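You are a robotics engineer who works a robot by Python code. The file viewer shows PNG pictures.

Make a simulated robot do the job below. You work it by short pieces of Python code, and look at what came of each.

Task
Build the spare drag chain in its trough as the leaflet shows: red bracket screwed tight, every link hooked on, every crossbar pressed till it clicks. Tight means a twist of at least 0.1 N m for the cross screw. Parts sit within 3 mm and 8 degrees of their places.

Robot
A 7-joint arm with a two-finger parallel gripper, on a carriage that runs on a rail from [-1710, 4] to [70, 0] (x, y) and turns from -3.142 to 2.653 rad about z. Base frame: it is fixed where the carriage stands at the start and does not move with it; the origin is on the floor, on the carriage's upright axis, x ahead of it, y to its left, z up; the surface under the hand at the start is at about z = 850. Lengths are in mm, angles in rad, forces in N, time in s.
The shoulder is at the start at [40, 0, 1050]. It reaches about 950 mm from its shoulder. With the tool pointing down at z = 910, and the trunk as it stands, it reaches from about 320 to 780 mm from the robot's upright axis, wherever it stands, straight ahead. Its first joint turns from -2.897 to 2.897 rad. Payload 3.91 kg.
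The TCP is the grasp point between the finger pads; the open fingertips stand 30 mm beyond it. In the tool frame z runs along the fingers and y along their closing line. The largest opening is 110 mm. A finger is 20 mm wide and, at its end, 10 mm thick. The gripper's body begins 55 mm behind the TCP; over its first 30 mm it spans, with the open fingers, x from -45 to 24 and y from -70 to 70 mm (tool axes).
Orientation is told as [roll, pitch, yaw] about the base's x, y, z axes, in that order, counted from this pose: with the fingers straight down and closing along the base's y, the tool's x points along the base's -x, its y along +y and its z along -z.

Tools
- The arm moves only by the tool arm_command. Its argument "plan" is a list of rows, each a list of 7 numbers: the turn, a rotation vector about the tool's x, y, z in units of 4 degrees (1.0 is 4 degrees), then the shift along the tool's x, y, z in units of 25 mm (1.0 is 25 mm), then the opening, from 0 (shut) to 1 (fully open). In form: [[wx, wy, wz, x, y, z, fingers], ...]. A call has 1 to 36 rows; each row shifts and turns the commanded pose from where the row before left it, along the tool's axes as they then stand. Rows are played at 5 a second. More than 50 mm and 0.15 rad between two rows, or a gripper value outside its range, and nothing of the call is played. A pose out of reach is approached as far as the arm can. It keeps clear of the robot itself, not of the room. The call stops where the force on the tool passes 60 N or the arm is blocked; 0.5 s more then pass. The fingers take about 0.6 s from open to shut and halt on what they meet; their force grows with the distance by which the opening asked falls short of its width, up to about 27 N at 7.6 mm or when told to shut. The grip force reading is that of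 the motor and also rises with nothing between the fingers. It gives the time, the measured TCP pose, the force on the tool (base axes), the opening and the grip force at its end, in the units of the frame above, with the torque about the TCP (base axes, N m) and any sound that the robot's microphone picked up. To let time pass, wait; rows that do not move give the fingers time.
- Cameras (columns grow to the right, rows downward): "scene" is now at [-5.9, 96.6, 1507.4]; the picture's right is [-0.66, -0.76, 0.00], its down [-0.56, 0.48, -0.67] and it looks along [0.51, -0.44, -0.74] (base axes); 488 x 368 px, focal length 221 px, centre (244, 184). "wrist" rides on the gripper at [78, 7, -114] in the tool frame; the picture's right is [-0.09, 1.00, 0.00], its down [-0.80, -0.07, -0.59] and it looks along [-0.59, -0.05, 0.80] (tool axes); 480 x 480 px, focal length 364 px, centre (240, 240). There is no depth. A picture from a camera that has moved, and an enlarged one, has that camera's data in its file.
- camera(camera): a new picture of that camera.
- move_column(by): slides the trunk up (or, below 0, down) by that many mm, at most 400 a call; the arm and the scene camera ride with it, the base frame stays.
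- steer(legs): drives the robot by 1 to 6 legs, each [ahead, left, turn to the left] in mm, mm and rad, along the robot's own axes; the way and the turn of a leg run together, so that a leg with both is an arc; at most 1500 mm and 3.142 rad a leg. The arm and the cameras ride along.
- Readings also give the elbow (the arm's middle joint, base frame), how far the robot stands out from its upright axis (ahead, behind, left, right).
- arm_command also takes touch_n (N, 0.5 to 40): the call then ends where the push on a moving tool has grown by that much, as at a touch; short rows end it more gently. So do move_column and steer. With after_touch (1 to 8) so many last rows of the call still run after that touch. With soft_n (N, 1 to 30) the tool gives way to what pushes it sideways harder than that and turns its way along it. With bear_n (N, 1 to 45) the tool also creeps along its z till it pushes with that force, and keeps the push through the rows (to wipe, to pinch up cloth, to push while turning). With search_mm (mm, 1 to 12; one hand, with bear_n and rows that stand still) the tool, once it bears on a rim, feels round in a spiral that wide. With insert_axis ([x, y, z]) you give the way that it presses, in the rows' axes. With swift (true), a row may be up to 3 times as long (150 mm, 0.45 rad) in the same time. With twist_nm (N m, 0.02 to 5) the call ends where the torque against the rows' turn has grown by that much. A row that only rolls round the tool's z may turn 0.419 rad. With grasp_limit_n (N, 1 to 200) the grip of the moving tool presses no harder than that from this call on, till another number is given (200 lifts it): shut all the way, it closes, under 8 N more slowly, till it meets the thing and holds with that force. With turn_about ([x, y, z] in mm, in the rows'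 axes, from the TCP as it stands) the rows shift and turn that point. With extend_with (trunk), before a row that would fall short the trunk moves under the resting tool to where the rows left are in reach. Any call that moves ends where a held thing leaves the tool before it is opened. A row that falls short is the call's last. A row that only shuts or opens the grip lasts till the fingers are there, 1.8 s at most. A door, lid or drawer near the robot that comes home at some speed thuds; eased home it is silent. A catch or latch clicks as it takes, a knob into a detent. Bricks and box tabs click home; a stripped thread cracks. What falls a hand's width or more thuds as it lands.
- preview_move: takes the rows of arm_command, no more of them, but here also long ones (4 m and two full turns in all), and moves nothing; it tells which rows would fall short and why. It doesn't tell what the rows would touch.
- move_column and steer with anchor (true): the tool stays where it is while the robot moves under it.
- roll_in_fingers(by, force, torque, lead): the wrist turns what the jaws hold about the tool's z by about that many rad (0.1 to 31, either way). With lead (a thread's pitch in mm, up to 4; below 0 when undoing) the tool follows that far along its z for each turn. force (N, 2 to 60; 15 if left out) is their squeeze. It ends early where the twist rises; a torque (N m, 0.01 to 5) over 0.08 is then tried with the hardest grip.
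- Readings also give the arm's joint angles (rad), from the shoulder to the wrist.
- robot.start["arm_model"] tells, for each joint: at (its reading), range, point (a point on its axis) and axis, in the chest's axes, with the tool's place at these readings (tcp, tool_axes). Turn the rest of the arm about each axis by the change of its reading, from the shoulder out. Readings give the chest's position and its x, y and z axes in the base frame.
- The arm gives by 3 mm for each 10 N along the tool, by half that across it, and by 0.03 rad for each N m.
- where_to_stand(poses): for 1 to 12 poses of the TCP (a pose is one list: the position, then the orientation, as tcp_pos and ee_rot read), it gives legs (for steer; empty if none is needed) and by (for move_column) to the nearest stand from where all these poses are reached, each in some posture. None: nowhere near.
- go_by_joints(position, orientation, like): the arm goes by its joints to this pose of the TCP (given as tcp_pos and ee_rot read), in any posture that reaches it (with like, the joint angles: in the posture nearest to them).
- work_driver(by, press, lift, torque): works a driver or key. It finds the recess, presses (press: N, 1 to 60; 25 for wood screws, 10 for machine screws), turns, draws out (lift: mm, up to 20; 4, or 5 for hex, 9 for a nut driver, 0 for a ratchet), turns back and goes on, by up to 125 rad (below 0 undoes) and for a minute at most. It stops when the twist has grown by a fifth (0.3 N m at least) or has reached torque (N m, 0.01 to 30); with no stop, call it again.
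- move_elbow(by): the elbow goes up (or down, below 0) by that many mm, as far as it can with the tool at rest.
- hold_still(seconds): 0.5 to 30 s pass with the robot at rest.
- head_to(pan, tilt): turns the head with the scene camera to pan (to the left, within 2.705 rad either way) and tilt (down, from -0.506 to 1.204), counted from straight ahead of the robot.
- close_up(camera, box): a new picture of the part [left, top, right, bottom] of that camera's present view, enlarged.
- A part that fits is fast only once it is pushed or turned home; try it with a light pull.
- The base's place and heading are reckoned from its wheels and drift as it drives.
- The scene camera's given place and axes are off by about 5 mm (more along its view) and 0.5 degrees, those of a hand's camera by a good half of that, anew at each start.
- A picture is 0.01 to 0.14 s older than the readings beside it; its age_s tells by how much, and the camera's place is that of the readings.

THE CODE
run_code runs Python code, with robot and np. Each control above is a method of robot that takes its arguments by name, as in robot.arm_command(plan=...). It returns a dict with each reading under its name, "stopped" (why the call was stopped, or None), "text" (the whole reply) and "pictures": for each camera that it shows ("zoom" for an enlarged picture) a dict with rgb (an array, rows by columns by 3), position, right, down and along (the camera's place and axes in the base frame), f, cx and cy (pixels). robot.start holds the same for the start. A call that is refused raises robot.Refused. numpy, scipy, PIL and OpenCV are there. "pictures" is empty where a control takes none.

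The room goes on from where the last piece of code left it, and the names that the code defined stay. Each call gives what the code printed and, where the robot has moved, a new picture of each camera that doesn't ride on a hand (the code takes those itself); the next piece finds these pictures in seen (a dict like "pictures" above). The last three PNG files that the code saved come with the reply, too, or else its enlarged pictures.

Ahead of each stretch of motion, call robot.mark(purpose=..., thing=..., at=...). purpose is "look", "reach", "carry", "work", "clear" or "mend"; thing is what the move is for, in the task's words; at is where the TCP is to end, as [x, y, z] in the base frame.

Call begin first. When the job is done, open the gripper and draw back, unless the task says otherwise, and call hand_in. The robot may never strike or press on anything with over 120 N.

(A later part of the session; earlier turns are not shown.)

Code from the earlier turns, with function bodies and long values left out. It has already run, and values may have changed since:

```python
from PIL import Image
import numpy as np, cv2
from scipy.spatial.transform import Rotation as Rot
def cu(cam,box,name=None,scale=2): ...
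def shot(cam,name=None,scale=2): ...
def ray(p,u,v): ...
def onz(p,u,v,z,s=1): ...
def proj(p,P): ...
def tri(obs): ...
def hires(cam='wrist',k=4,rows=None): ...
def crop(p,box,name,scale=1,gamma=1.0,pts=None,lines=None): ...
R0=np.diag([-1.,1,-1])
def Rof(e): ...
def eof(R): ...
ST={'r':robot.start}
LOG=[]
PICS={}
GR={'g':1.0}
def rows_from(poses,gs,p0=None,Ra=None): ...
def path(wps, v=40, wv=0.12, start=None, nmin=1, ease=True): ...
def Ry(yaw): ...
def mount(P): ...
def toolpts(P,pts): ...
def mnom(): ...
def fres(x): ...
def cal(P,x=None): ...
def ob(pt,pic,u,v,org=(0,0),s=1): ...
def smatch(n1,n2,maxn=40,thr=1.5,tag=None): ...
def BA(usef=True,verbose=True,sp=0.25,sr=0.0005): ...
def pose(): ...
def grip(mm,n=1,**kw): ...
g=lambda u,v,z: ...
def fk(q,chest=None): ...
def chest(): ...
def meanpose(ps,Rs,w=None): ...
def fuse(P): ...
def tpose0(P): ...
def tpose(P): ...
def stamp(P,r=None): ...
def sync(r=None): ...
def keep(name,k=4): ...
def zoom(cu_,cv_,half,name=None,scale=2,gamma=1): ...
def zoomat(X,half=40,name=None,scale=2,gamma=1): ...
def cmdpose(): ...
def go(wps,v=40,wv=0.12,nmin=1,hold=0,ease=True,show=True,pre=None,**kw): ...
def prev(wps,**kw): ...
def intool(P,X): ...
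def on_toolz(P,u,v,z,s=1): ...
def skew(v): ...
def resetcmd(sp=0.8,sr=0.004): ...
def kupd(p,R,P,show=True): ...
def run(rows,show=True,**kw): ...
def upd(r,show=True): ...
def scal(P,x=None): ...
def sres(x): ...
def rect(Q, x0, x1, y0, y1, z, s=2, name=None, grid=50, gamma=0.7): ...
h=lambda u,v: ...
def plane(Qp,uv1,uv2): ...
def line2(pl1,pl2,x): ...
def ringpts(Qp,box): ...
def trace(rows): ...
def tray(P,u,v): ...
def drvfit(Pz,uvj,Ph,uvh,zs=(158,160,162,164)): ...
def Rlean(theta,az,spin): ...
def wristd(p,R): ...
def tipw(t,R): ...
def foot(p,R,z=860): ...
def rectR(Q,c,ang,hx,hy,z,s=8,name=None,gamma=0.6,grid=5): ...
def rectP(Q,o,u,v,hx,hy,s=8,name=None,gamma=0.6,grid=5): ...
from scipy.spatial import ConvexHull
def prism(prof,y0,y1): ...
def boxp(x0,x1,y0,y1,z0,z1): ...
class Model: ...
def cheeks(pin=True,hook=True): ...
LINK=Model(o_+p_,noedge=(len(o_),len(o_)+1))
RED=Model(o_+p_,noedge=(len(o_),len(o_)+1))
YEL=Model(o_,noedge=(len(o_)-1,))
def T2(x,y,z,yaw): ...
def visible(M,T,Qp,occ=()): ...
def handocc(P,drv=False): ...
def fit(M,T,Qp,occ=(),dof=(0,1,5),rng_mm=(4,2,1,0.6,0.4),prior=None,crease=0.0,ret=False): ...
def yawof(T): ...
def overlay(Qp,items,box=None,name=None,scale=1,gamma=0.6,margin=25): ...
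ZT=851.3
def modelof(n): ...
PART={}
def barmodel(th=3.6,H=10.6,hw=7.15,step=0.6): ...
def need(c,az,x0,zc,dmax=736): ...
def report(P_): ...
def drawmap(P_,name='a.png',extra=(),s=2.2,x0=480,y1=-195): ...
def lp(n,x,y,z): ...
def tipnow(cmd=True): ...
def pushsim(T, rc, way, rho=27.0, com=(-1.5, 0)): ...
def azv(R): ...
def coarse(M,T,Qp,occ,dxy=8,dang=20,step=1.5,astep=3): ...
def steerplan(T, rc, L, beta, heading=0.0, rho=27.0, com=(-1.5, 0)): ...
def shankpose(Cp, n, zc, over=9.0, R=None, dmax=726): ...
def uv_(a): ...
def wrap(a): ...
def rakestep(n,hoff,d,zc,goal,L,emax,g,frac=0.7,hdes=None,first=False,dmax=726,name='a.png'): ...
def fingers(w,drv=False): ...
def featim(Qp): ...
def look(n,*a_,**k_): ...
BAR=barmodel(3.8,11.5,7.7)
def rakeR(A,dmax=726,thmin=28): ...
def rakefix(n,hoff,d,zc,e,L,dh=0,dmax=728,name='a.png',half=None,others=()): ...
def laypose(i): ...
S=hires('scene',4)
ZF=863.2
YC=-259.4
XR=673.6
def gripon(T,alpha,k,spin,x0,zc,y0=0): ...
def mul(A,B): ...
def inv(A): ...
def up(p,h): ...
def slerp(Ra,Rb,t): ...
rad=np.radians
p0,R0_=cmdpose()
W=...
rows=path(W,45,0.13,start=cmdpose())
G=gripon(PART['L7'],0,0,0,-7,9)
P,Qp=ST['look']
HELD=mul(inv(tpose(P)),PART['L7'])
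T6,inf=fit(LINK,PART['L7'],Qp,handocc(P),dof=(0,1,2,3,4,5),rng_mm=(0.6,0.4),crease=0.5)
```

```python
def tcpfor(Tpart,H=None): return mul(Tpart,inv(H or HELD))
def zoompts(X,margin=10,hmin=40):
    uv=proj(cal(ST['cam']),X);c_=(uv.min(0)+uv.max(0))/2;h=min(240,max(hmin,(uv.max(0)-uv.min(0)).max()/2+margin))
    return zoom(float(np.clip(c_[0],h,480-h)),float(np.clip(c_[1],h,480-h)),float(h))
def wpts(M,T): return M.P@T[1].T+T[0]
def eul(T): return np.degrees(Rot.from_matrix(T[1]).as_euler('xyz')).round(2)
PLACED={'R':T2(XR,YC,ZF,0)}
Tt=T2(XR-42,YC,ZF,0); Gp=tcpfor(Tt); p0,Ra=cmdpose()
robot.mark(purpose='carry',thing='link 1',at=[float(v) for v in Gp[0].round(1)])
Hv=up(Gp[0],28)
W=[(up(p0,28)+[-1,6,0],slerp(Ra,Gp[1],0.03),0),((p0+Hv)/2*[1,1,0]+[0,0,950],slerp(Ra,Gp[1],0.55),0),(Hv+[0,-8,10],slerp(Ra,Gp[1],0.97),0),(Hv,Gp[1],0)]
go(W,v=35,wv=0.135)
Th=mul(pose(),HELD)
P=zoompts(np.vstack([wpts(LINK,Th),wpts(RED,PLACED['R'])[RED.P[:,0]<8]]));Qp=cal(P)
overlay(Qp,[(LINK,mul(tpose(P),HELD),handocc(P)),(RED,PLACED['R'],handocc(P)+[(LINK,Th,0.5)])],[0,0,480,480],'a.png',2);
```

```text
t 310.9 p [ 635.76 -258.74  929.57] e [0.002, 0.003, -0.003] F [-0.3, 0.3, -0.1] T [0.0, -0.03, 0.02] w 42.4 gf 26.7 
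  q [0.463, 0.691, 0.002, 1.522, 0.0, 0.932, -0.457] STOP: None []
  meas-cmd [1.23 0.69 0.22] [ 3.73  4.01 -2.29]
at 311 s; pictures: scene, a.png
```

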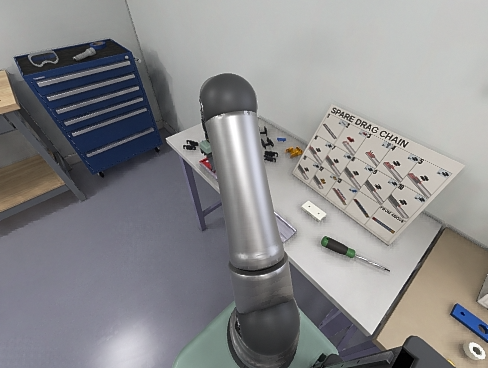

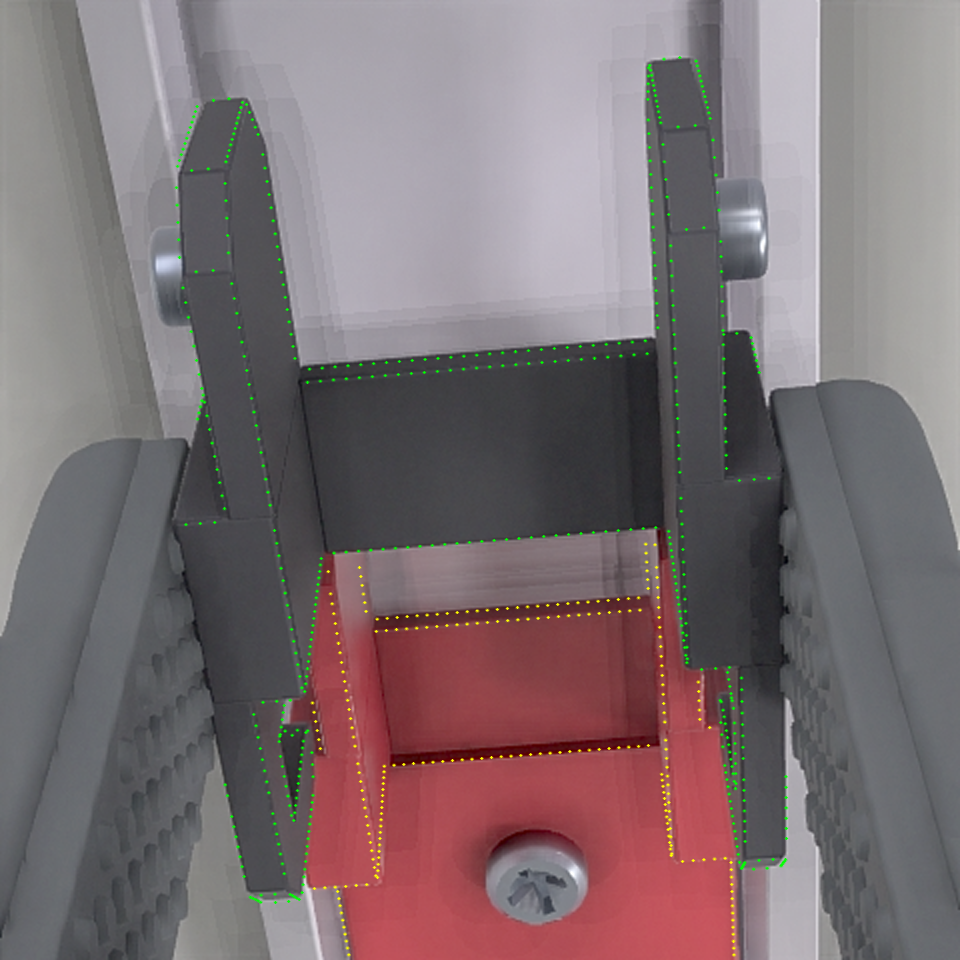

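```python
occ=handocc(P)
Th,inf=fit(LINK,mul(tpose(P),HELD),Qp,occ,dof=(0,1,5),rng_mm=(1,0.6,0.4),crease=0.5);print('held',Th[0],eul(Th),inf, mul(inv(tpose(P)),Th)[0])
Th6,inf=fit(LINK,Th,Qp,occ,dof=range(6),rng_mm=(0.6,0.4),crease=0.5);print('held6',Th6[0],eul(Th6),inf)
Tr,inf=fit(RED,PLACED['R'],Qp,occ+[(LINK,Th,0.5)],dof=(0,1,5),rng_mm=(1.5,1,0.6,0.4),crease=0.5);print('red',Tr[0],eul(Tr),inf)
Tr6,inf=fit(RED,Tr,Qp,occ+[(LINK,Th,0.5)],dof=(0,1,2,5),rng_mm=(0.6,0.4),crease=0.5);print('red z',Tr6[0],eul(Tr6),inf)
print('rel',mul(inv(Tr),Th)[0],eul(mul(inv(Tr),Th)))
crop(P,[90,230,440,480],'a.png',3,0.6)
Pw=keep('k1h',3);Qw=cal(Pw)
im=rect(Qw,500,720,-300,-219,869.2,s=6,name='b.png',grid=0)
for x in (520,560,600):
    pr=im[:,int((x-500)*6)-10:int((x-500)*6)+10].astype(float).mean((1,2));g=np.abs(np.gradient(cv2.GaussianBlur(pr[:,None],(0,0),1)[:,0]))
    pk=[i for i in range(1,len(g)-1) if g[i]>g[i-1] and g[i]>=g[i+1] and g[i]>1.5];print(x,[(round(-219-(i+.5)/6,2),round(g[i],1)) for i in pk])
```

```text
held [ 632.68 -258.57  891.43] [ 0.21  0.23 -0.11] {'n': 476, 'inl': 0.92, 'med': 0.16} [ 2.98  0.08 38.15]
held6 [ 633.32 -258.59  890.26] [ 0.46 -0.15 -0.15] {'n': 489, 'inl': 0.97, 'med': 0.11}
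red [ 673.4  -259.01  863.2 ] [0.  0.  0.1] {'n': 238, 'inl': 0.98, 'med': 0.15}
red z [ 672.77 -259.    864.18] [ 0.    0.   -0.04] {'n': 236, 'inl': 0.96, 'med': 0.11}
rel [-40.72   0.51  28.23] [ 0.21  0.23 -0.21]
520 []
560 [(-280.75, np.float64(4.7)), (-282.92, np.float64(8.9)), (-283.75, np.float64(5.5)), (-284.25, np.float64(2.5)), (-288.92, np.float64(12.0)), (-290.58, np.float64(2.2)), (-291.42, np.float64(2.2)), (-292.08, np.float64(2.2)), (-298.58, np.float64(1.8))]
600 [(-219.42, np.float64(1.9)), (-226.42, np.float64(2.5)), (-228.92, np.float64(27.4)), (-229.42, np.float64(2.2)), (-233.92, np.float64(10.8)), (-236.75, np.float64(17.1)), (-238.42, np.float64(4.3)), (-239.42, np.float64(9.8)), (-240.42, np.float64(3.6)), (-276.75, np.float64(2.7)), (-277.42, np.float64(3.6)), (-278.25, np.float64(3.7)), (-279.75, np.float64(4.5)), (-280.75, np.float64(13.3)), (-283.08, np.float64(9.5)), (-283.75, np.float64(9.0)), (-288.92, np.float64(20.0)), (-289.58, np.float64(3.1)), (-290.92, np.float64(2.6)), (-292.08, np.float64(2.7)), (-292.58, np.float64(3.1))]
at 311 s; pictures: a.png, b.png
```

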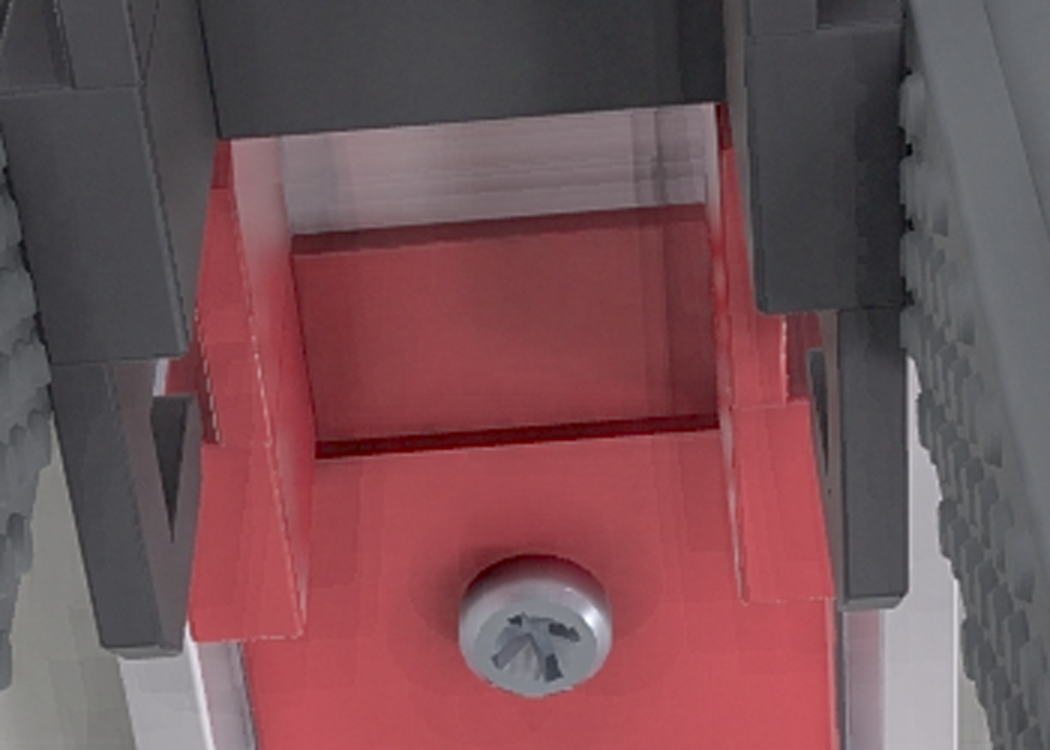

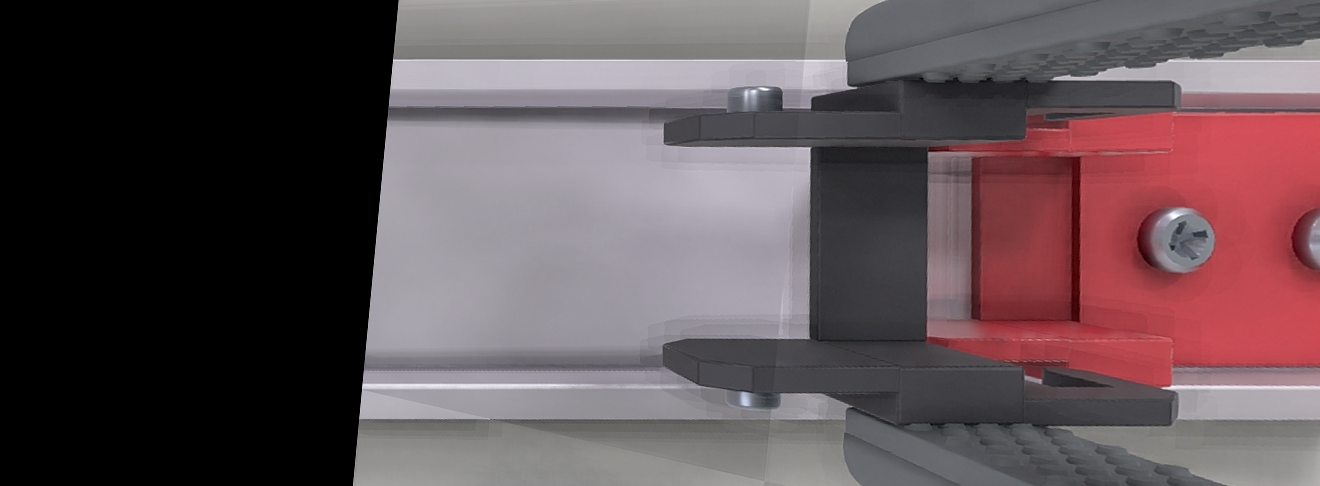

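```python
def measure(Mh,Mp,Tp,name='a.png',pitch=42.0,others=(),hdof=(0,1,5),pdof=(0,1,5),xlim=8,rng=(1.5,1,0.6,0.4)):
    global HELD
    Th=mul(pose(),HELD)
    P=zoompts(np.vstack([wpts(Mh,Th),wpts(Mp,Tp)[Mp.P[:,0]<xlim]]));Qp=cal(P);occ=handocc(P)
    Th,i1=fit(Mh,mul(tpose(P),HELD),Qp,occ+[(Mp,Tp,0.3)],dof=hdof,rng_mm=(1,0.6,0.4),crease=0.5)
    oc2=occ+[(Mh,Th,0.5)]+list(others)
    Tr,i2=fit(Mp,Tp,Qp,oc2,dof=pdof,rng_mm=rng,crease=0.5)
    H=mul(inv(tpose(P)),Th);rel=mul(inv(Tr),Th)
    print(' held',Th[0].round(2),eul(Th),i1,'slip',(H[0]-HELD[0]).round(2));print(' prev',Tr[0].round(2),eul(Tr),i2);print(' rel',rel[0].round(2),eul(rel))
    overlay(Qp,[(Mh,Th,occ+[(Mp,Tr,0.3)]),(Mp,Tr,oc2)],[0,0,480,480],name,2)
    ST['m']=(P,Qp,Th,Tr);return Th,Tr
p0,Ra=cmdpose()
go([(p0+[-1.6,-0.45,-3],Rot.from_euler('z',rad(0.1)).as_matrix()@Ra,0)],nmin=2)
Th,Tr=measure(LINK,RED,Tr)
```

```text
t 311.8 p [ 634.02 -260.54  926.6 ] e [-0.001, 0.0, 0.001] F [-0.3, -0.8, -0.1] T [-0.02, 0.0, 0.02] w 42.4 gf 27.0 
  q [0.466, 0.691, 0.002, 1.532, -0.002, 0.918, -0.464] STOP: None []
  meas-cmd [ 0.98 -0.71  0.2 ] [0.19 1.4  0.37]
 held [ 631.03 -260.54  888.45] [0.02 0.08 0.14] {'n': 473, 'inl': 0.92, 'med': 0.14} slip [ 0.   -0.04  0.  ]
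 prev [ 673.19 -259.46  863.2 ] [0.   0.   0.17] {'n': 246, 'inl': 0.97, 'med': 0.14}
 rel [-42.16  -0.96  25.25] [ 0.02  0.08 -0.03]
at 312 s; pictures: scene, a.png
```

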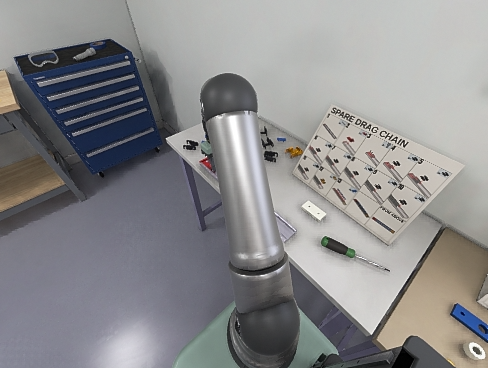

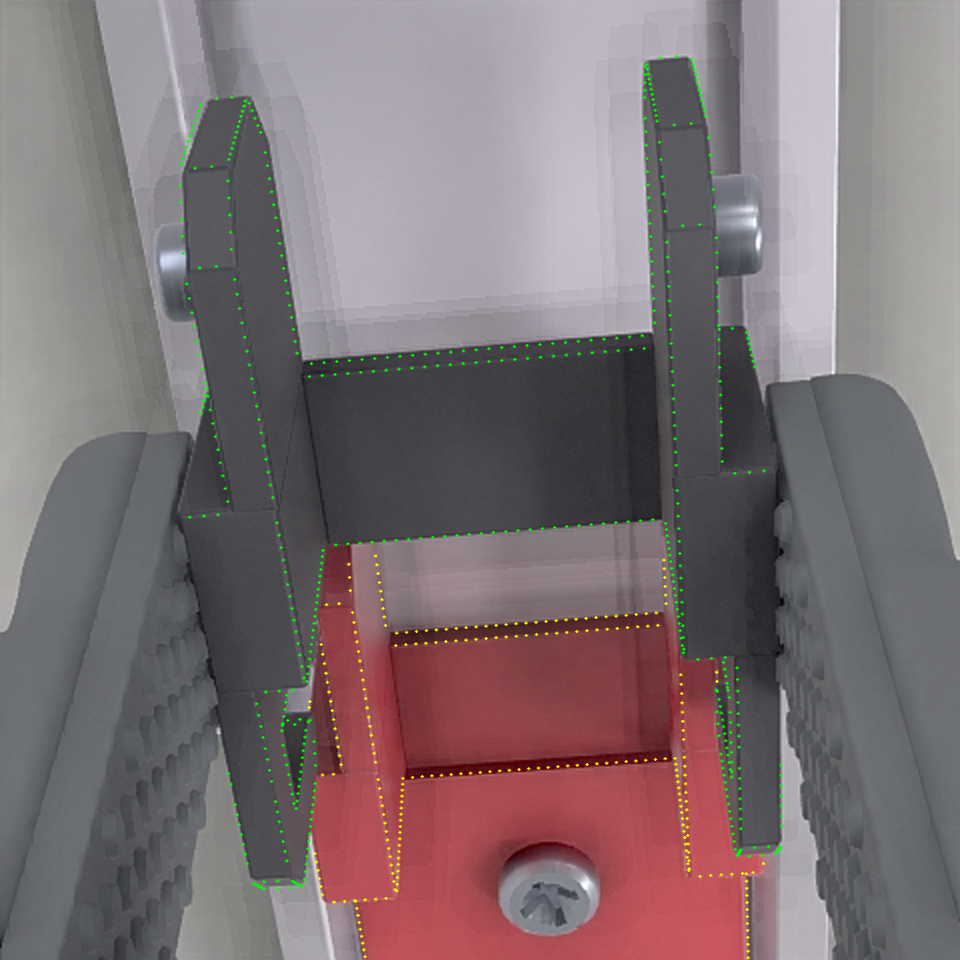

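```python
p0,Ra=cmdpose()
go([(p0+[0,0.85,-0.6],Ra,0)],nmin=4,ease=False)
Th,Tr=measure(LINK,RED,Tr)
```

```text
t 312.6 p [ 633.43 -260.53  926.9 ] e [-0.001, -0.001, 0.0] F [-0.5, -0.1, 0.2] T [0.04, 0.03, -0.01] w 42.4 gf 26.7 
  q [0.466, 0.689, 0.002, 1.536, -0.002, 0.916, -0.464] STOP: None []
  meas-cmd [ 0.31 -1.5   1.06] [ 0.61  0.31 -0.19]
 held [ 630.49 -260.52  888.75] [0.04 0.02 0.11] {'n': 477, 'inl': 0.95, 'med': 0.15} slip [-0.01 -0.04  0.  ]
 prev [ 673.54 -260.14  863.2 ] [0. 0. 0.] {'n': 258, 'inl': 0.98, 'med': 0.14}
 rel [-43.04  -0.38  25.55] [0.04 0.02 0.1 ]
at 313 s; pictures: scene, a.png
```

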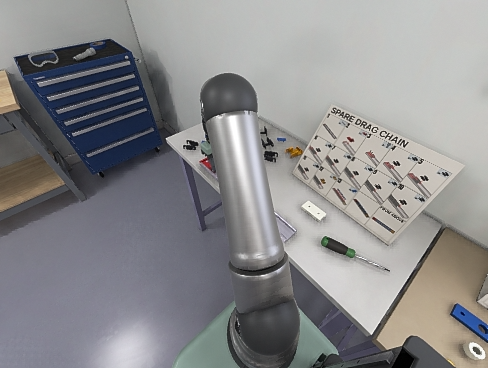

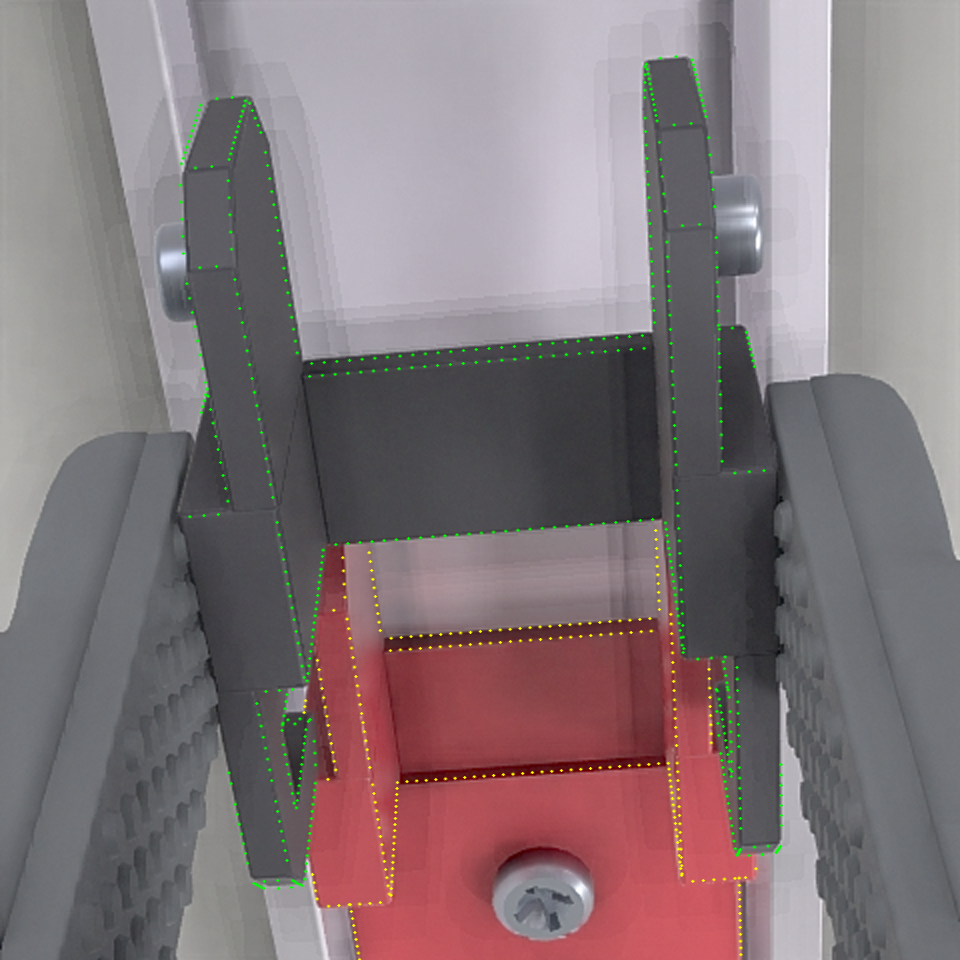

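```python
Pw=PICS['k1h'];Qw=cal(Pw);occ=handocc(Pw)
a,i1=fit(LINK,mul(tpose(Pw),HELD),Qw,occ,rng_mm=(1,0.6,0.4),crease=0.5);b,i2=fit(RED,T2(673.4,-259,ZF,0),Qw,occ+[(LINK,a,0.5)],rng_mm=(1.5,1,0.6,0.4),crease=0.5)
print(mul(inv(b),a)[0],Pw.get('age_s'),Pw['position'],P['position'],P.get('age_s'))
for i in range(2):
    Th,Tr=measure(LINK,RED,Tr,pdof=(0,1,2,5),hdof=(0,1,2,5)); print(ST['m'][0]['position'],ST['m'][0].get('age_s'))
for l in LOG[-5:]: print(l['time_s'],l['tcp_pos'],l['joint angles'],l['chest position'],l['robot x, y, heading'])
```

```text
[-40.71   0.57  28.23] 0.041 [ 558.3 -251.8 1044. ] [ 558.3 -251.8 1044. ] 0.041
 held [ 631.   -260.55  887.78] [0.04 0.02 0.03] {'n': 487, 'inl': 0.98, 'med': 0.12} slip [-0.51 -0.07  0.97]
 prev [ 672.39 -260.05  864.92] [ 0.   0.  -0.2] {'n': 244, 'inl': 0.98, 'med': 0.13}
 rel [-41.38  -0.65  22.86] [0.04 0.02 0.23]
[ 555.8 -253.9 1041.6] 0.044
 held [ 631.04 -260.55  887.71] [0.04 0.02 0.03] {'n': 484, 'inl': 0.98, 'med': 0.12} slip [-0.55 -0.07  1.04]
 prev [ 672.4  -260.04  864.89] [ 0.    0.   -0.19] {'n': 244, 'inl': 0.96, 'med': 0.13}
 rel [-41.37  -0.65  22.81] [0.04 0.02 0.22]
[ 555.8 -253.9 1041.6] 0.044
307.2 [671.0, -455.3, 889.2] [0.592, 1.171, -0.274, 0.721, 0.26, 1.274, 0.607] [73.9, -0.0, 1051.5] [72.5, -2.9, -0.006]
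307.9 [671.0, -455.0, 889.2] [0.592, 1.171, -0.274, 0.723, 0.262, 1.272, 0.614] [73.8, -0.0, 1051.5] [72.5, -2.9, -0.006]
310.9 [635.9, -258.1, 929.2] [0.463, 0.691, 0.002, 1.522, 0.0, 0.932, -0.457] [73.8, 0.2, 1051.5] [72.5, -2.9, -0.006]
311.8 [634.8, -261.1, 927.5] [0.466, 0.691, 0.002, 1.532, -0.002, 0.918, -0.464] [73.9, -0.0, 1051.5] [72.5, -2.9, -0.006]
312.6 [633.7, -260.5, 926.5] [0.466, 0.689, 0.002, 1.536, -0.002, 0.916, -0.464] [73.8, -0.0, 1051.5] [72.5, -2.9, -0.006]
at 313 s; pictures: a.png
```

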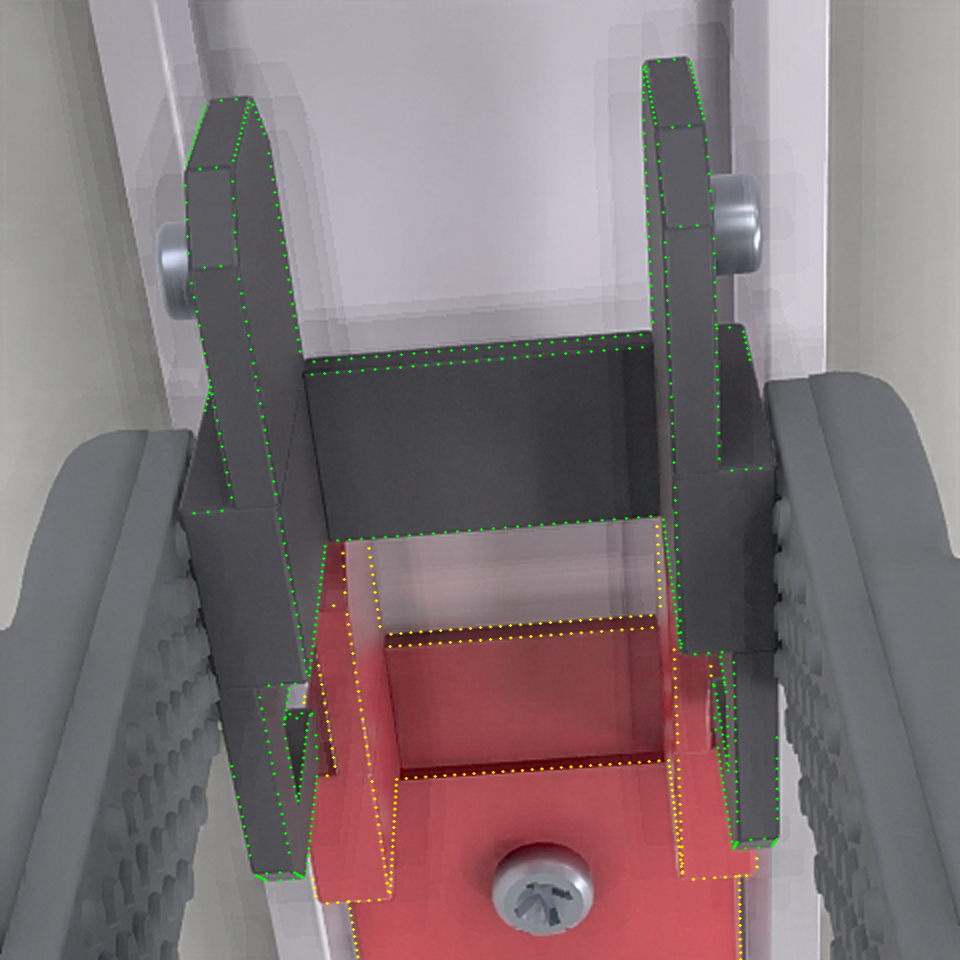

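```python
def steps(dl,g=None,first=(0,0,0),dR=None):
    p,R=cmdpose();R1=R if dR is None else dR@R;ps=[];c=p+np.array(first,float)
    for d in dl: c=c+(np.array([0,0,-d]) if np.isscalar(d) else np.array(d,float));ps.append((c.copy(),R1))
    return rows_from(ps,[GR['g'] if g is None else g/110]*len(ps),p,R)
robot.mark(purpose='work',thing='link 1',at=[float(v) for v in Gp[0].round(1)])
r=run(steps([0.4,1,1.2,1.5,2.5,3.5,4,4,3,1.5,1,1,1,1,1],first=(0.3,0.4,0)),touch_n=4)
print(mul(pose(),HELD)[0])
Th,Tr=measure(LINK,RED,Tr)
```

```text
t 316.2 p [ 633.46 -259.02  902.26] e [-0.001, 0.0, 0.0] F [0.6, -0.3, 1.0] T [0.0, -0.04, 0.02] w 42.4 gf 26.7 
  q [0.464, 0.726, 0.002, 1.546, -0.002, 0.869, -0.463] STOP: stopped in row 15: the force on the tool changed by as much as was asked; the commanded po []
  meas-cmd [ 0.01 -0.27  0.  ] [ 0.67  1.59 -0.19]
[ 630.47 -258.96  864.11]
 held [ 630.46 -258.97  864.11] [0.05 0.09 0.2 ] {'n': 405, 'inl': 0.91, 'med': 0.15} slip [ 0.01 -0.01  0.  ]
 prev [ 671.71 -258.53  864.89] [0.   0.   0.13] {'n': 265, 'inl': 0.89, 'med': 0.13}
 rel [-41.25  -0.34  -0.78] [0.05 0.09 0.07]
at 316 s; pictures: scene, a.png
```

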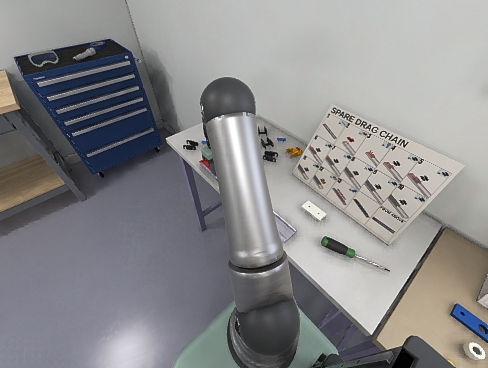

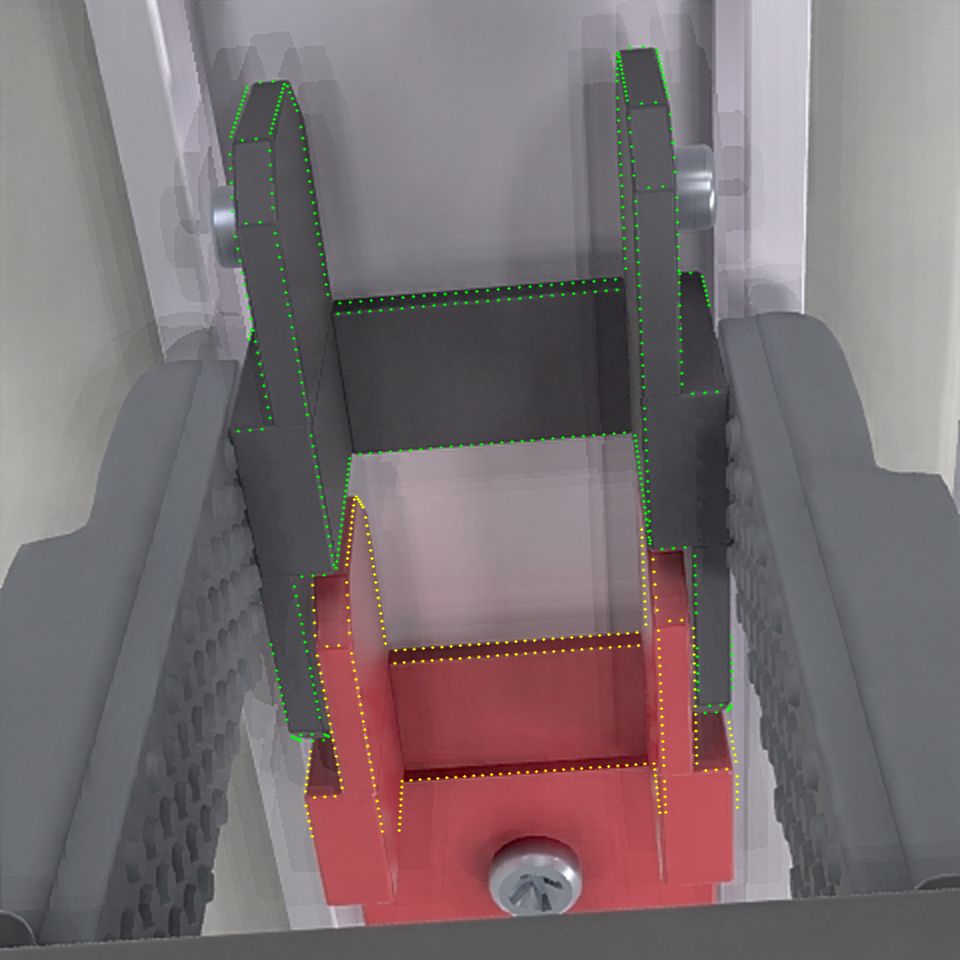

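```python
r=run(steps([1.5,1.5,1.2,1,1]),touch_n=12); print(mul(pose(),HELD)[0]); print(r['text'])
```

```text
t 317.9 p [ 633.47 -258.98  902.26] e [-0.001, 0.0, 0.0] F [-0.8, -0.1, 0.1] T [-0.04, 0.0, 0.01] w 42.4 gf 26.9 
  q [0.464, 0.726, 0.002, 1.546, -0.002, 0.869, -0.463] STOP: stopped in row 5: the force on the tool changed by as much as was asked; the commanded pos []
  meas-cmd [ 0.02 -0.21  0.  ] [ 0.62  1.53 -0.13]
[ 630.48 -258.93  864.12]
time_s: 317.9
tcp_pos: [634.1, -258.4, 902.0]
ee_rot: [-0.001, 0.001, -0.001]
ft_force: [-0.8, -0.1, 0.1]
torque: [-0.04, 0.0, 0.01]
width: 42.4
gripper_force: 26.9
joint angles: [0.464, 0.726, 0.002, 1.546, -0.002, 0.869, -0.463]
elbow: [363.3, -126.9, 1309.8]
joints allow a turn about the tool's z of: [4.189, -3.142]
trunk travel left (down, up): [-496.0, 94.0]
robot x, y, heading: [72.5, -2.9, -0.006]
stands out: [616.0, 1995.0, 232.0, 316.0]
chest position: [73.8, 0.1, 1051.4]
chest axes: [[1.0, 0.0, 0.0], [0.0, 1.0, 0.0], [0.0, 0.0, 1.0]]
head pan, tilt: [-0.716, 0.831]
stopped in row 5: the force on the tool changed by as much as was asked; the commanded pose now lies on the row's line, as far along as the tool got
at 318 s; pictures: scene
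```

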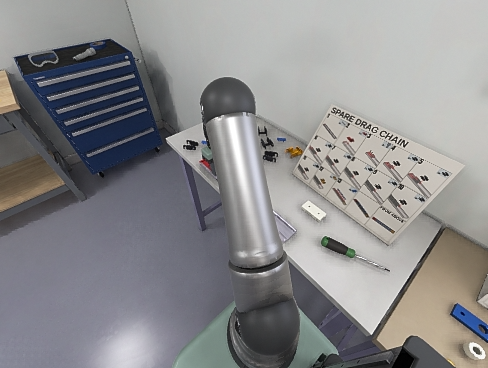

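```python
r=run(steps([(-0.8,0,0)]*4),touch_n=3); print(mul(pose(),HELD)[0])
Th,Tr=measure(LINK,RED,T2(673.4,-259,ZF+0.8,0))
```

```text
t 319.1 p [ 633.42 -258.66  902.46] e [-0.001, -0.001, 0.0] F [1.0, -0.6, 0.1] T [-0.01, -0.02, -0.01] w 42.4 gf 27.3 
  q [0.464, 0.724, 0.002, 1.548, -0.002, 0.867, -0.463] STOP: stopped in row 3: the force on the tool changed by as much as was asked; the commanded pos []
  meas-cmd [0.   0.12 0.2 ] [ 0.44  0.4  -0.25]
[ 630.47 -258.61  864.31]
 held [ 630.44 -258.62  864.31] [0.04 0.03 0.22] {'n': 419, 'inl': 0.9, 'med': 0.17} slip [ 0.04 -0.   -0.  ]
 prev [ 672.52 -258.98  864.  ] [ 0.    0.   -0.08] {'n': 260, 'inl': 0.98, 'med': 0.12}
 rel [-42.08   0.31   0.31] [0.04 0.03 0.3 ]
at 319 s; pictures: scene, a.png
```

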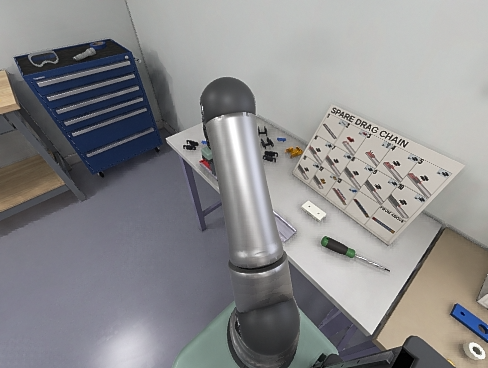

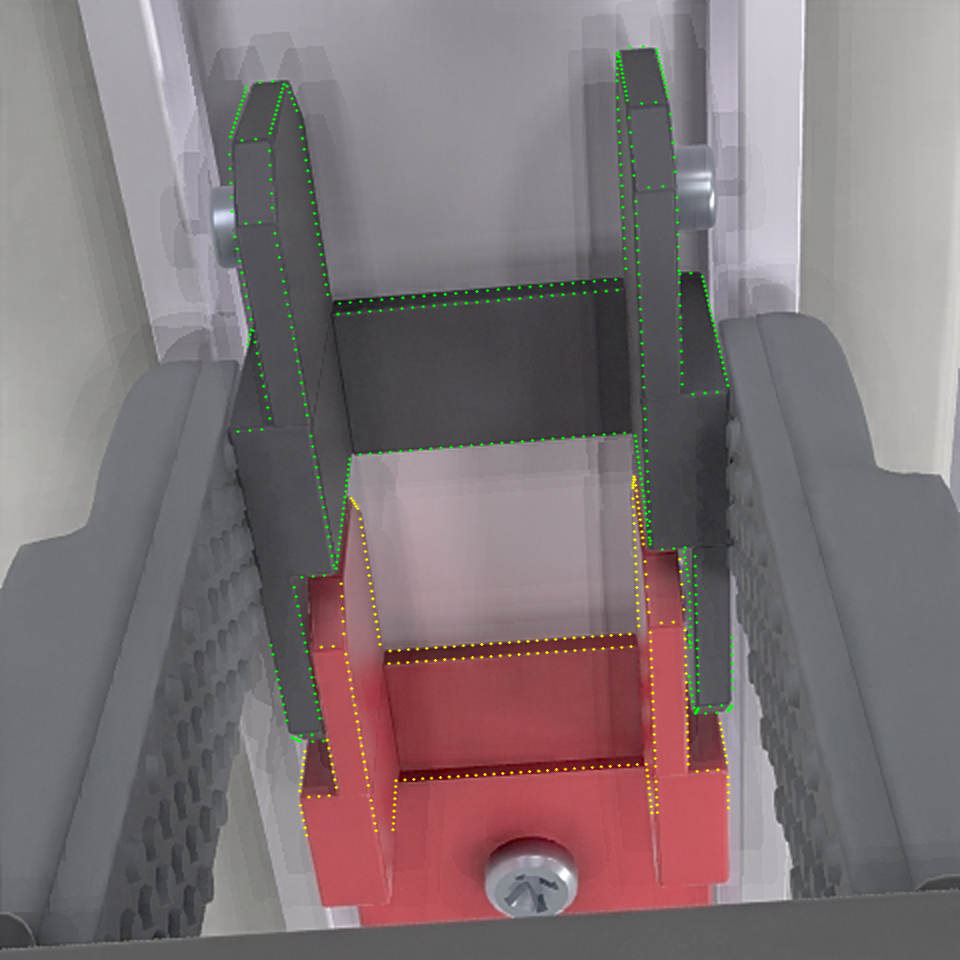

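```python
PLACED[1]=T2(630.6,-258.9,ZF+0.6,0); del PART['L7']
def handboxes(w):
    B=[]
    for sg in (1,-1):
        B.append(boxp(-10,10,sg*w/2,sg*(w/2+10),10,30));B.append(boxp(-11,11,sg*w/2,sg*(w/2+20),-55,10))
    B.append(boxp(-45,24,-70,70,-85,-55));B.append(boxp(-45,45,-60,60,-205,-85))
    B.append(np.array([[x,y,z] for y in (-14,28) for x,z in [(62,-126),(93,-101),(116,-132),(84,-156)]],float))
    return B
def surf(V,step=2.5):
    H=ConvexHull(V);out=[]
    for s in H.simplices:
        a,b,c=V[s];n=int(max(np.linalg.norm(b-a),np.linalg.norm(c-a),np.linalg.norm(c-b))/step)+1
        I,J=np.meshgrid(np.arange(n+1),np.arange(n+1));m=I+J<=n
        out.append(a+np.outer(I[m]/n,b-a)+np.outer(J[m]/n,c-a))
    return np.vstack(out)
from scipy.spatial import cKDTree
SURF={id(M):np.vstack([surf(V,1.5) for V in M.parts]) for M in (LINK,RED,YEL,BAR)}
def clear(Gs,w,skip=(),parts=None):
    parts=parts or {n:(modelof(n),T) for n,T in PART.items()}
    res={};HB=handboxes(w);E=[ConvexHull(V).equations for V in HB]
    for G_ in Gs:
        res['table']=min(res.get('table',999),min((V@G_[1].T+G_[0])[:,2].min() for V in HB)-ZT)
        for n,(M,T) in parts.items():
            if n in skip or np.linalg.norm(T[0]-G_[0])>260: continue
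            X=(SURF[id(M)]@T[1].T+T[0]-G_[0])@G_[1]
            d=min((X@e[:,:3].T+e[:,3]).max(1).min() for e in E);res[n]=min(res.get(n,999),d)
    return {k:round(float(v),1) for k,v in res.items() if v<25}
PLAN={'L1':(42,0,0,4,9),'L6':(16,0,0,-3,9),'L3':(33,0,0,2,13.5),'L8':(0,0,0,-7,9),'L5':(13,2,0,10,9),'L4':(37,2,0,5,9),'L2':(49,2,np.pi,3,9)}
for i,(n,(al,k,sp,x0,zc)) in enumerate(PLAN.items()):
    G=gripon(PART[n],rad(al),k,sp,x0,zc);Gp=gripon(T2(XR-42*(i+2),YC,ZF,0),rad(al),k,sp,x0,zc)
    print(n,G[0].round(0),'wrist',wristd(*G).round(0),'place wrist',wristd(*Gp).round(0),clear([(up(G[0],h),G[1]) for h in (0,10,20,40)],54))
    print('   ',robot.where_to_stand(poses=[[*map(float,G[0]),*map(float,eof(G[1]))],[*map(float,Gp[0]),*map(float,eof(Gp[1]))]])['text'][:200])
```

```text
L1 [ 869. -273.  889.] wrist 733.0 place wrist 419.0 {'table': 9.0, 'L1': 5.7}
    legs: None
by: None
L6 [ 775. -400.  892.] wrist 721.0 place wrist 458.0 {'table': 9.0, 'L6': 5.7, 'L3': 10.5, 'B5': 24.1, 'B6': 9.3}
    legs: None
by: None
L3 [ 787. -478.  895.] wrist 727.0 place wrist 378.0 {'table': 13.5, 'L6': 6.4, 'L3': 5.7, 'L2': 16.9, 'B3': 24.9, 'B6': 22.9, 'B4': 1.4, 'B1': 16.4}
    legs: None
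by: None
L8 [ 569. -496.  890.] wrist 674.0 place wrist 441.0 {'table': 9.0, 'L8': 5.7}
    legs: []
by: 0.0
L5 [ 645. -548.  892.] wrist 722.0 place wrist 447.0 {'table': 9.0, 'L5': 5.7, 'B7': 21.1}
    legs: None
by: None
L4 [ 724. -594.  890.] wrist 728.0 place wrist 480.0 {'table': 9.0, 'L4': 5.7, 'B1': 24.0}
    legs: None
by: None
L2 [ 862. -455.  888.] wrist 732.0 place wrist 474.0 {'table': 9.0, 'L6': 10.7, 'L3': 9.7, 'L2': 5.7, 'B3': 21.1, 'B6': 19.1}
    legs: None
by: None
at 319 s; pictures: scene
```

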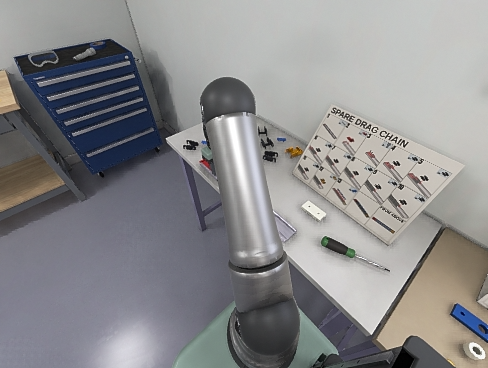

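```python
def pv(poses,g=0.5):
    p,R=cmdpose();rows=rows_from(poses,[g]*len(poses),p,R);return robot.preview_move(plan=rows)['text']
p0,Ra=cmdpose()
for i,(n,(al,k,sp,x0,zc)) in enumerate(PLAN.items()):
    G=gripon(PART[n],rad(al),k,sp,x0,zc);Gp=gripon(T2(XR-42*(i+2),YC,ZF,0),rad(al),k,sp,x0,zc)
    print(n,pv([(up(p0,45),Ra),(up(G[0],40),G[1]),G,(up(G[0],45),G[1]),((G[0]+Gp[0])/2+[0,0,55],slerp(G[1],Gp[1],0.5)),(up(Gp[0],28),Gp[1]),Gp]))
```

```text
L1 every row is in reach
L6 every row is in reach
L3 every row is in reach
L8 every row is in reach
L5 every row is in reach
L4 every row is in reach
L2 every row is in reach
at 319 s; pictures: scene
```

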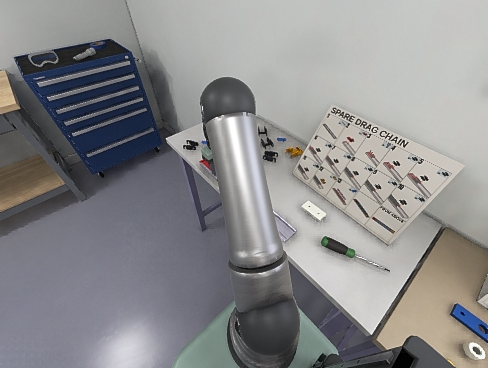

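```python
def release(thing,w=54,h=20):
    p,R=cmdpose();robot.mark(purpose='clear',thing=thing,at=[float(v) for v in up(p,h).round(1)])
    rows=[[0,0,0,0,0,0,w/110]];GR['g']=w/110
    rows+=steps([0.15*h,0.4*h,0.45*h],g=w);return run(rows)
def Gof(n,T=None):
    al,k,sp,x0,zc=PLAN[n];return gripon(T or PART[n],rad(al),k,sp,x0,zc)
release('link 1')
PART['L0']=PLACED[1]; look('L0',dxy=2,dang=3,crease=0.5,name='b.png'); PLACED[1]=PART.pop('L0')
G=Gof('L1');p0,Ra=cmdpose()
robot.mark(purpose='reach',thing='link 2',at=[float(v) for v in G[0].round(1)])
W=[(p0+[14,0,22],slerp(Ra,G[1],0.06),54),((p0+G[0])/2*[1,1,0]+[0,-5,958],slerp(Ra,G[1],0.55),54),(G[0]+[-22,-10,50],slerp(Ra,G[1],0.97),54),(G[0]+[-8,-6,32],G[1],54)]
rows=path(W,40,0.13,start=cmdpose());print(clear(trace(rows),54,parts={**{n:(modelof(n),T) for n,T in PART.items()},'R':(RED,PLACED['R']),1:(LINK,PLACED[1])}))
go(W,v=40,wv=0.13)
look('L1',name='a.png',dxy=4,dang=6);
```

```text
t 320.4 p [ 634.62 -260.15  898.12] e [0.0, -0.003, 0.0] F [-4.6, 2.8, 36.3] T [0.23, 0.39, 0.04] w 54.4 gf 0.0 
  q [0.466, 0.737, 0.002, 1.541, -0.002, 0.862, -0.463] STOP: None []
  meas-cmd [ 1.2  -1.37 15.76] [ 1.43 -1.76  0.07]
  L0 [ 631.38 -260.06  863.8 ] 0.5 {'n': 521, 'inl': 0.92, 'med': 0.15} moved [ 0.8 -1.2  0. ] [0.  0.  0.5]
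{'table': 13.2, 'L1': 12.6, 'B8': 23.2, 'R': 3.5, 1: 3.9}
t 322.9 p [ 861.06 -279.43  920.46] e [0.007, -0.731, 0.617] F [-0.4, 0.1, -0.5] T [0.0, 0.01, 0.04] w 54.4 gf 0.1 
  q [0.651, 1.29, 0.503, 0.585, 0.225, 1.019, -1.283] STOP: None []
  meas-cmd [ 0.45 -0.45 -0.82] [3.19 4.52 0.46]
  L1 [ 872.53 -270.66  851.3 ] 35.7 {'n': 317, 'inl': 0.87, 'med': 0.16} moved [-3.1 -2.7  0. ] [0.  0.  0.2]
at 323 s; pictures: scene, b.png, a.png
```

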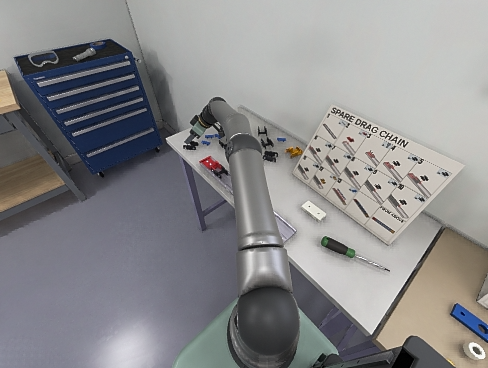

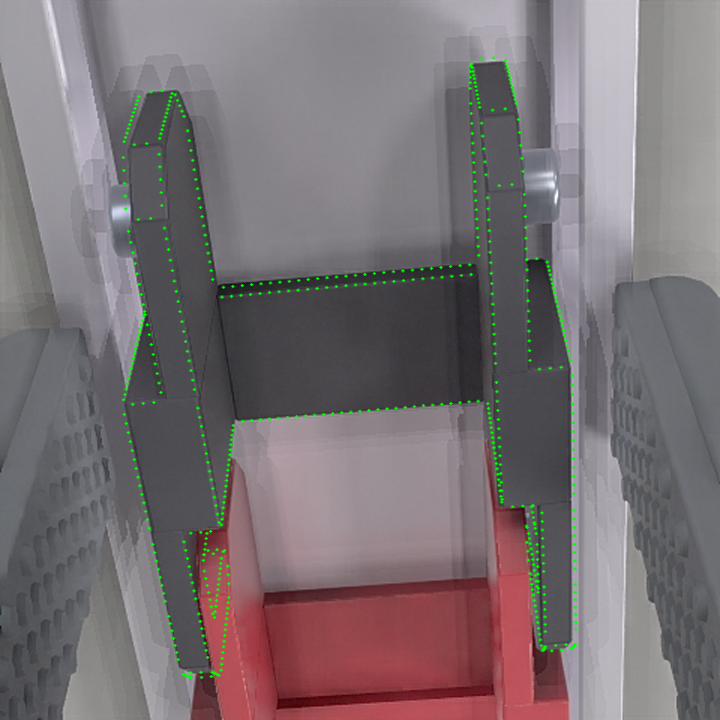

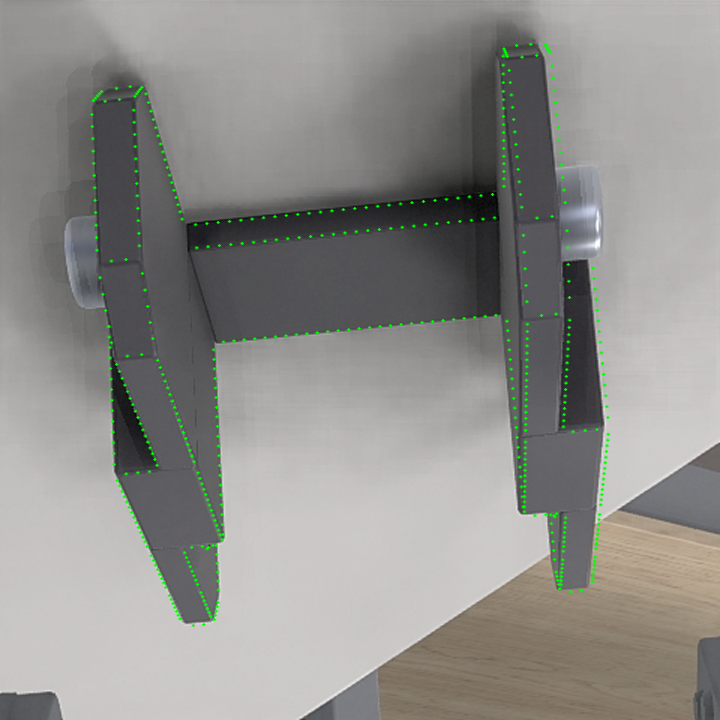

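```python
def release(thing,w=54,h=20):
    p,R=cmdpose();robot.mark(purpose='clear',thing=thing,at=[float(v) for v in up(p,h).round(1)])
    rows=[[0,0,0,0,0,0,w/110]]+steps([(0,0,0.15*h),(0,0,0.4*h),(0,0,0.45*h)],g=w)
    assert trace(rows)[-1][0][2]>p[2]+h-0.1
    return run(rows)
S1=hires('scene',4)
a=crop(S,[770,590,1010,830],None,3,0.8);b=crop(S1,[770,590,1010,830],None,3,0.8)
Image.fromarray(np.hstack([a,b])).save('b.png')
pt=cv2.matchTemplate(S1['rgb'][600:690,780:880],S['rgb'][615:665,795:855],cv2.TM_CCOEFF_NORMED);print(np.unravel_index(pt.argmax(),pt.shape),pt.max(),S['position'],S1['position'])
look('L1',name='a.png',dxy=0,dof=(0,1,2,5),crease=0.5,rng_mm=(1.5,1,0.6,0.4));
```

```text
(np.int64(15), np.int64(15)) 0.98708993 [  68.9   96.5 1509. ] [  68.6   96.6 1509.1]
  L1 [ 874.17 -269.81  850.25] 35.8 {'n': 472, 'inl': 0.95, 'med': 0.07} moved [ 1.6  0.8 -1. ] [0.  0.  0.1]
at 323 s; pictures: b.png, a.png
```

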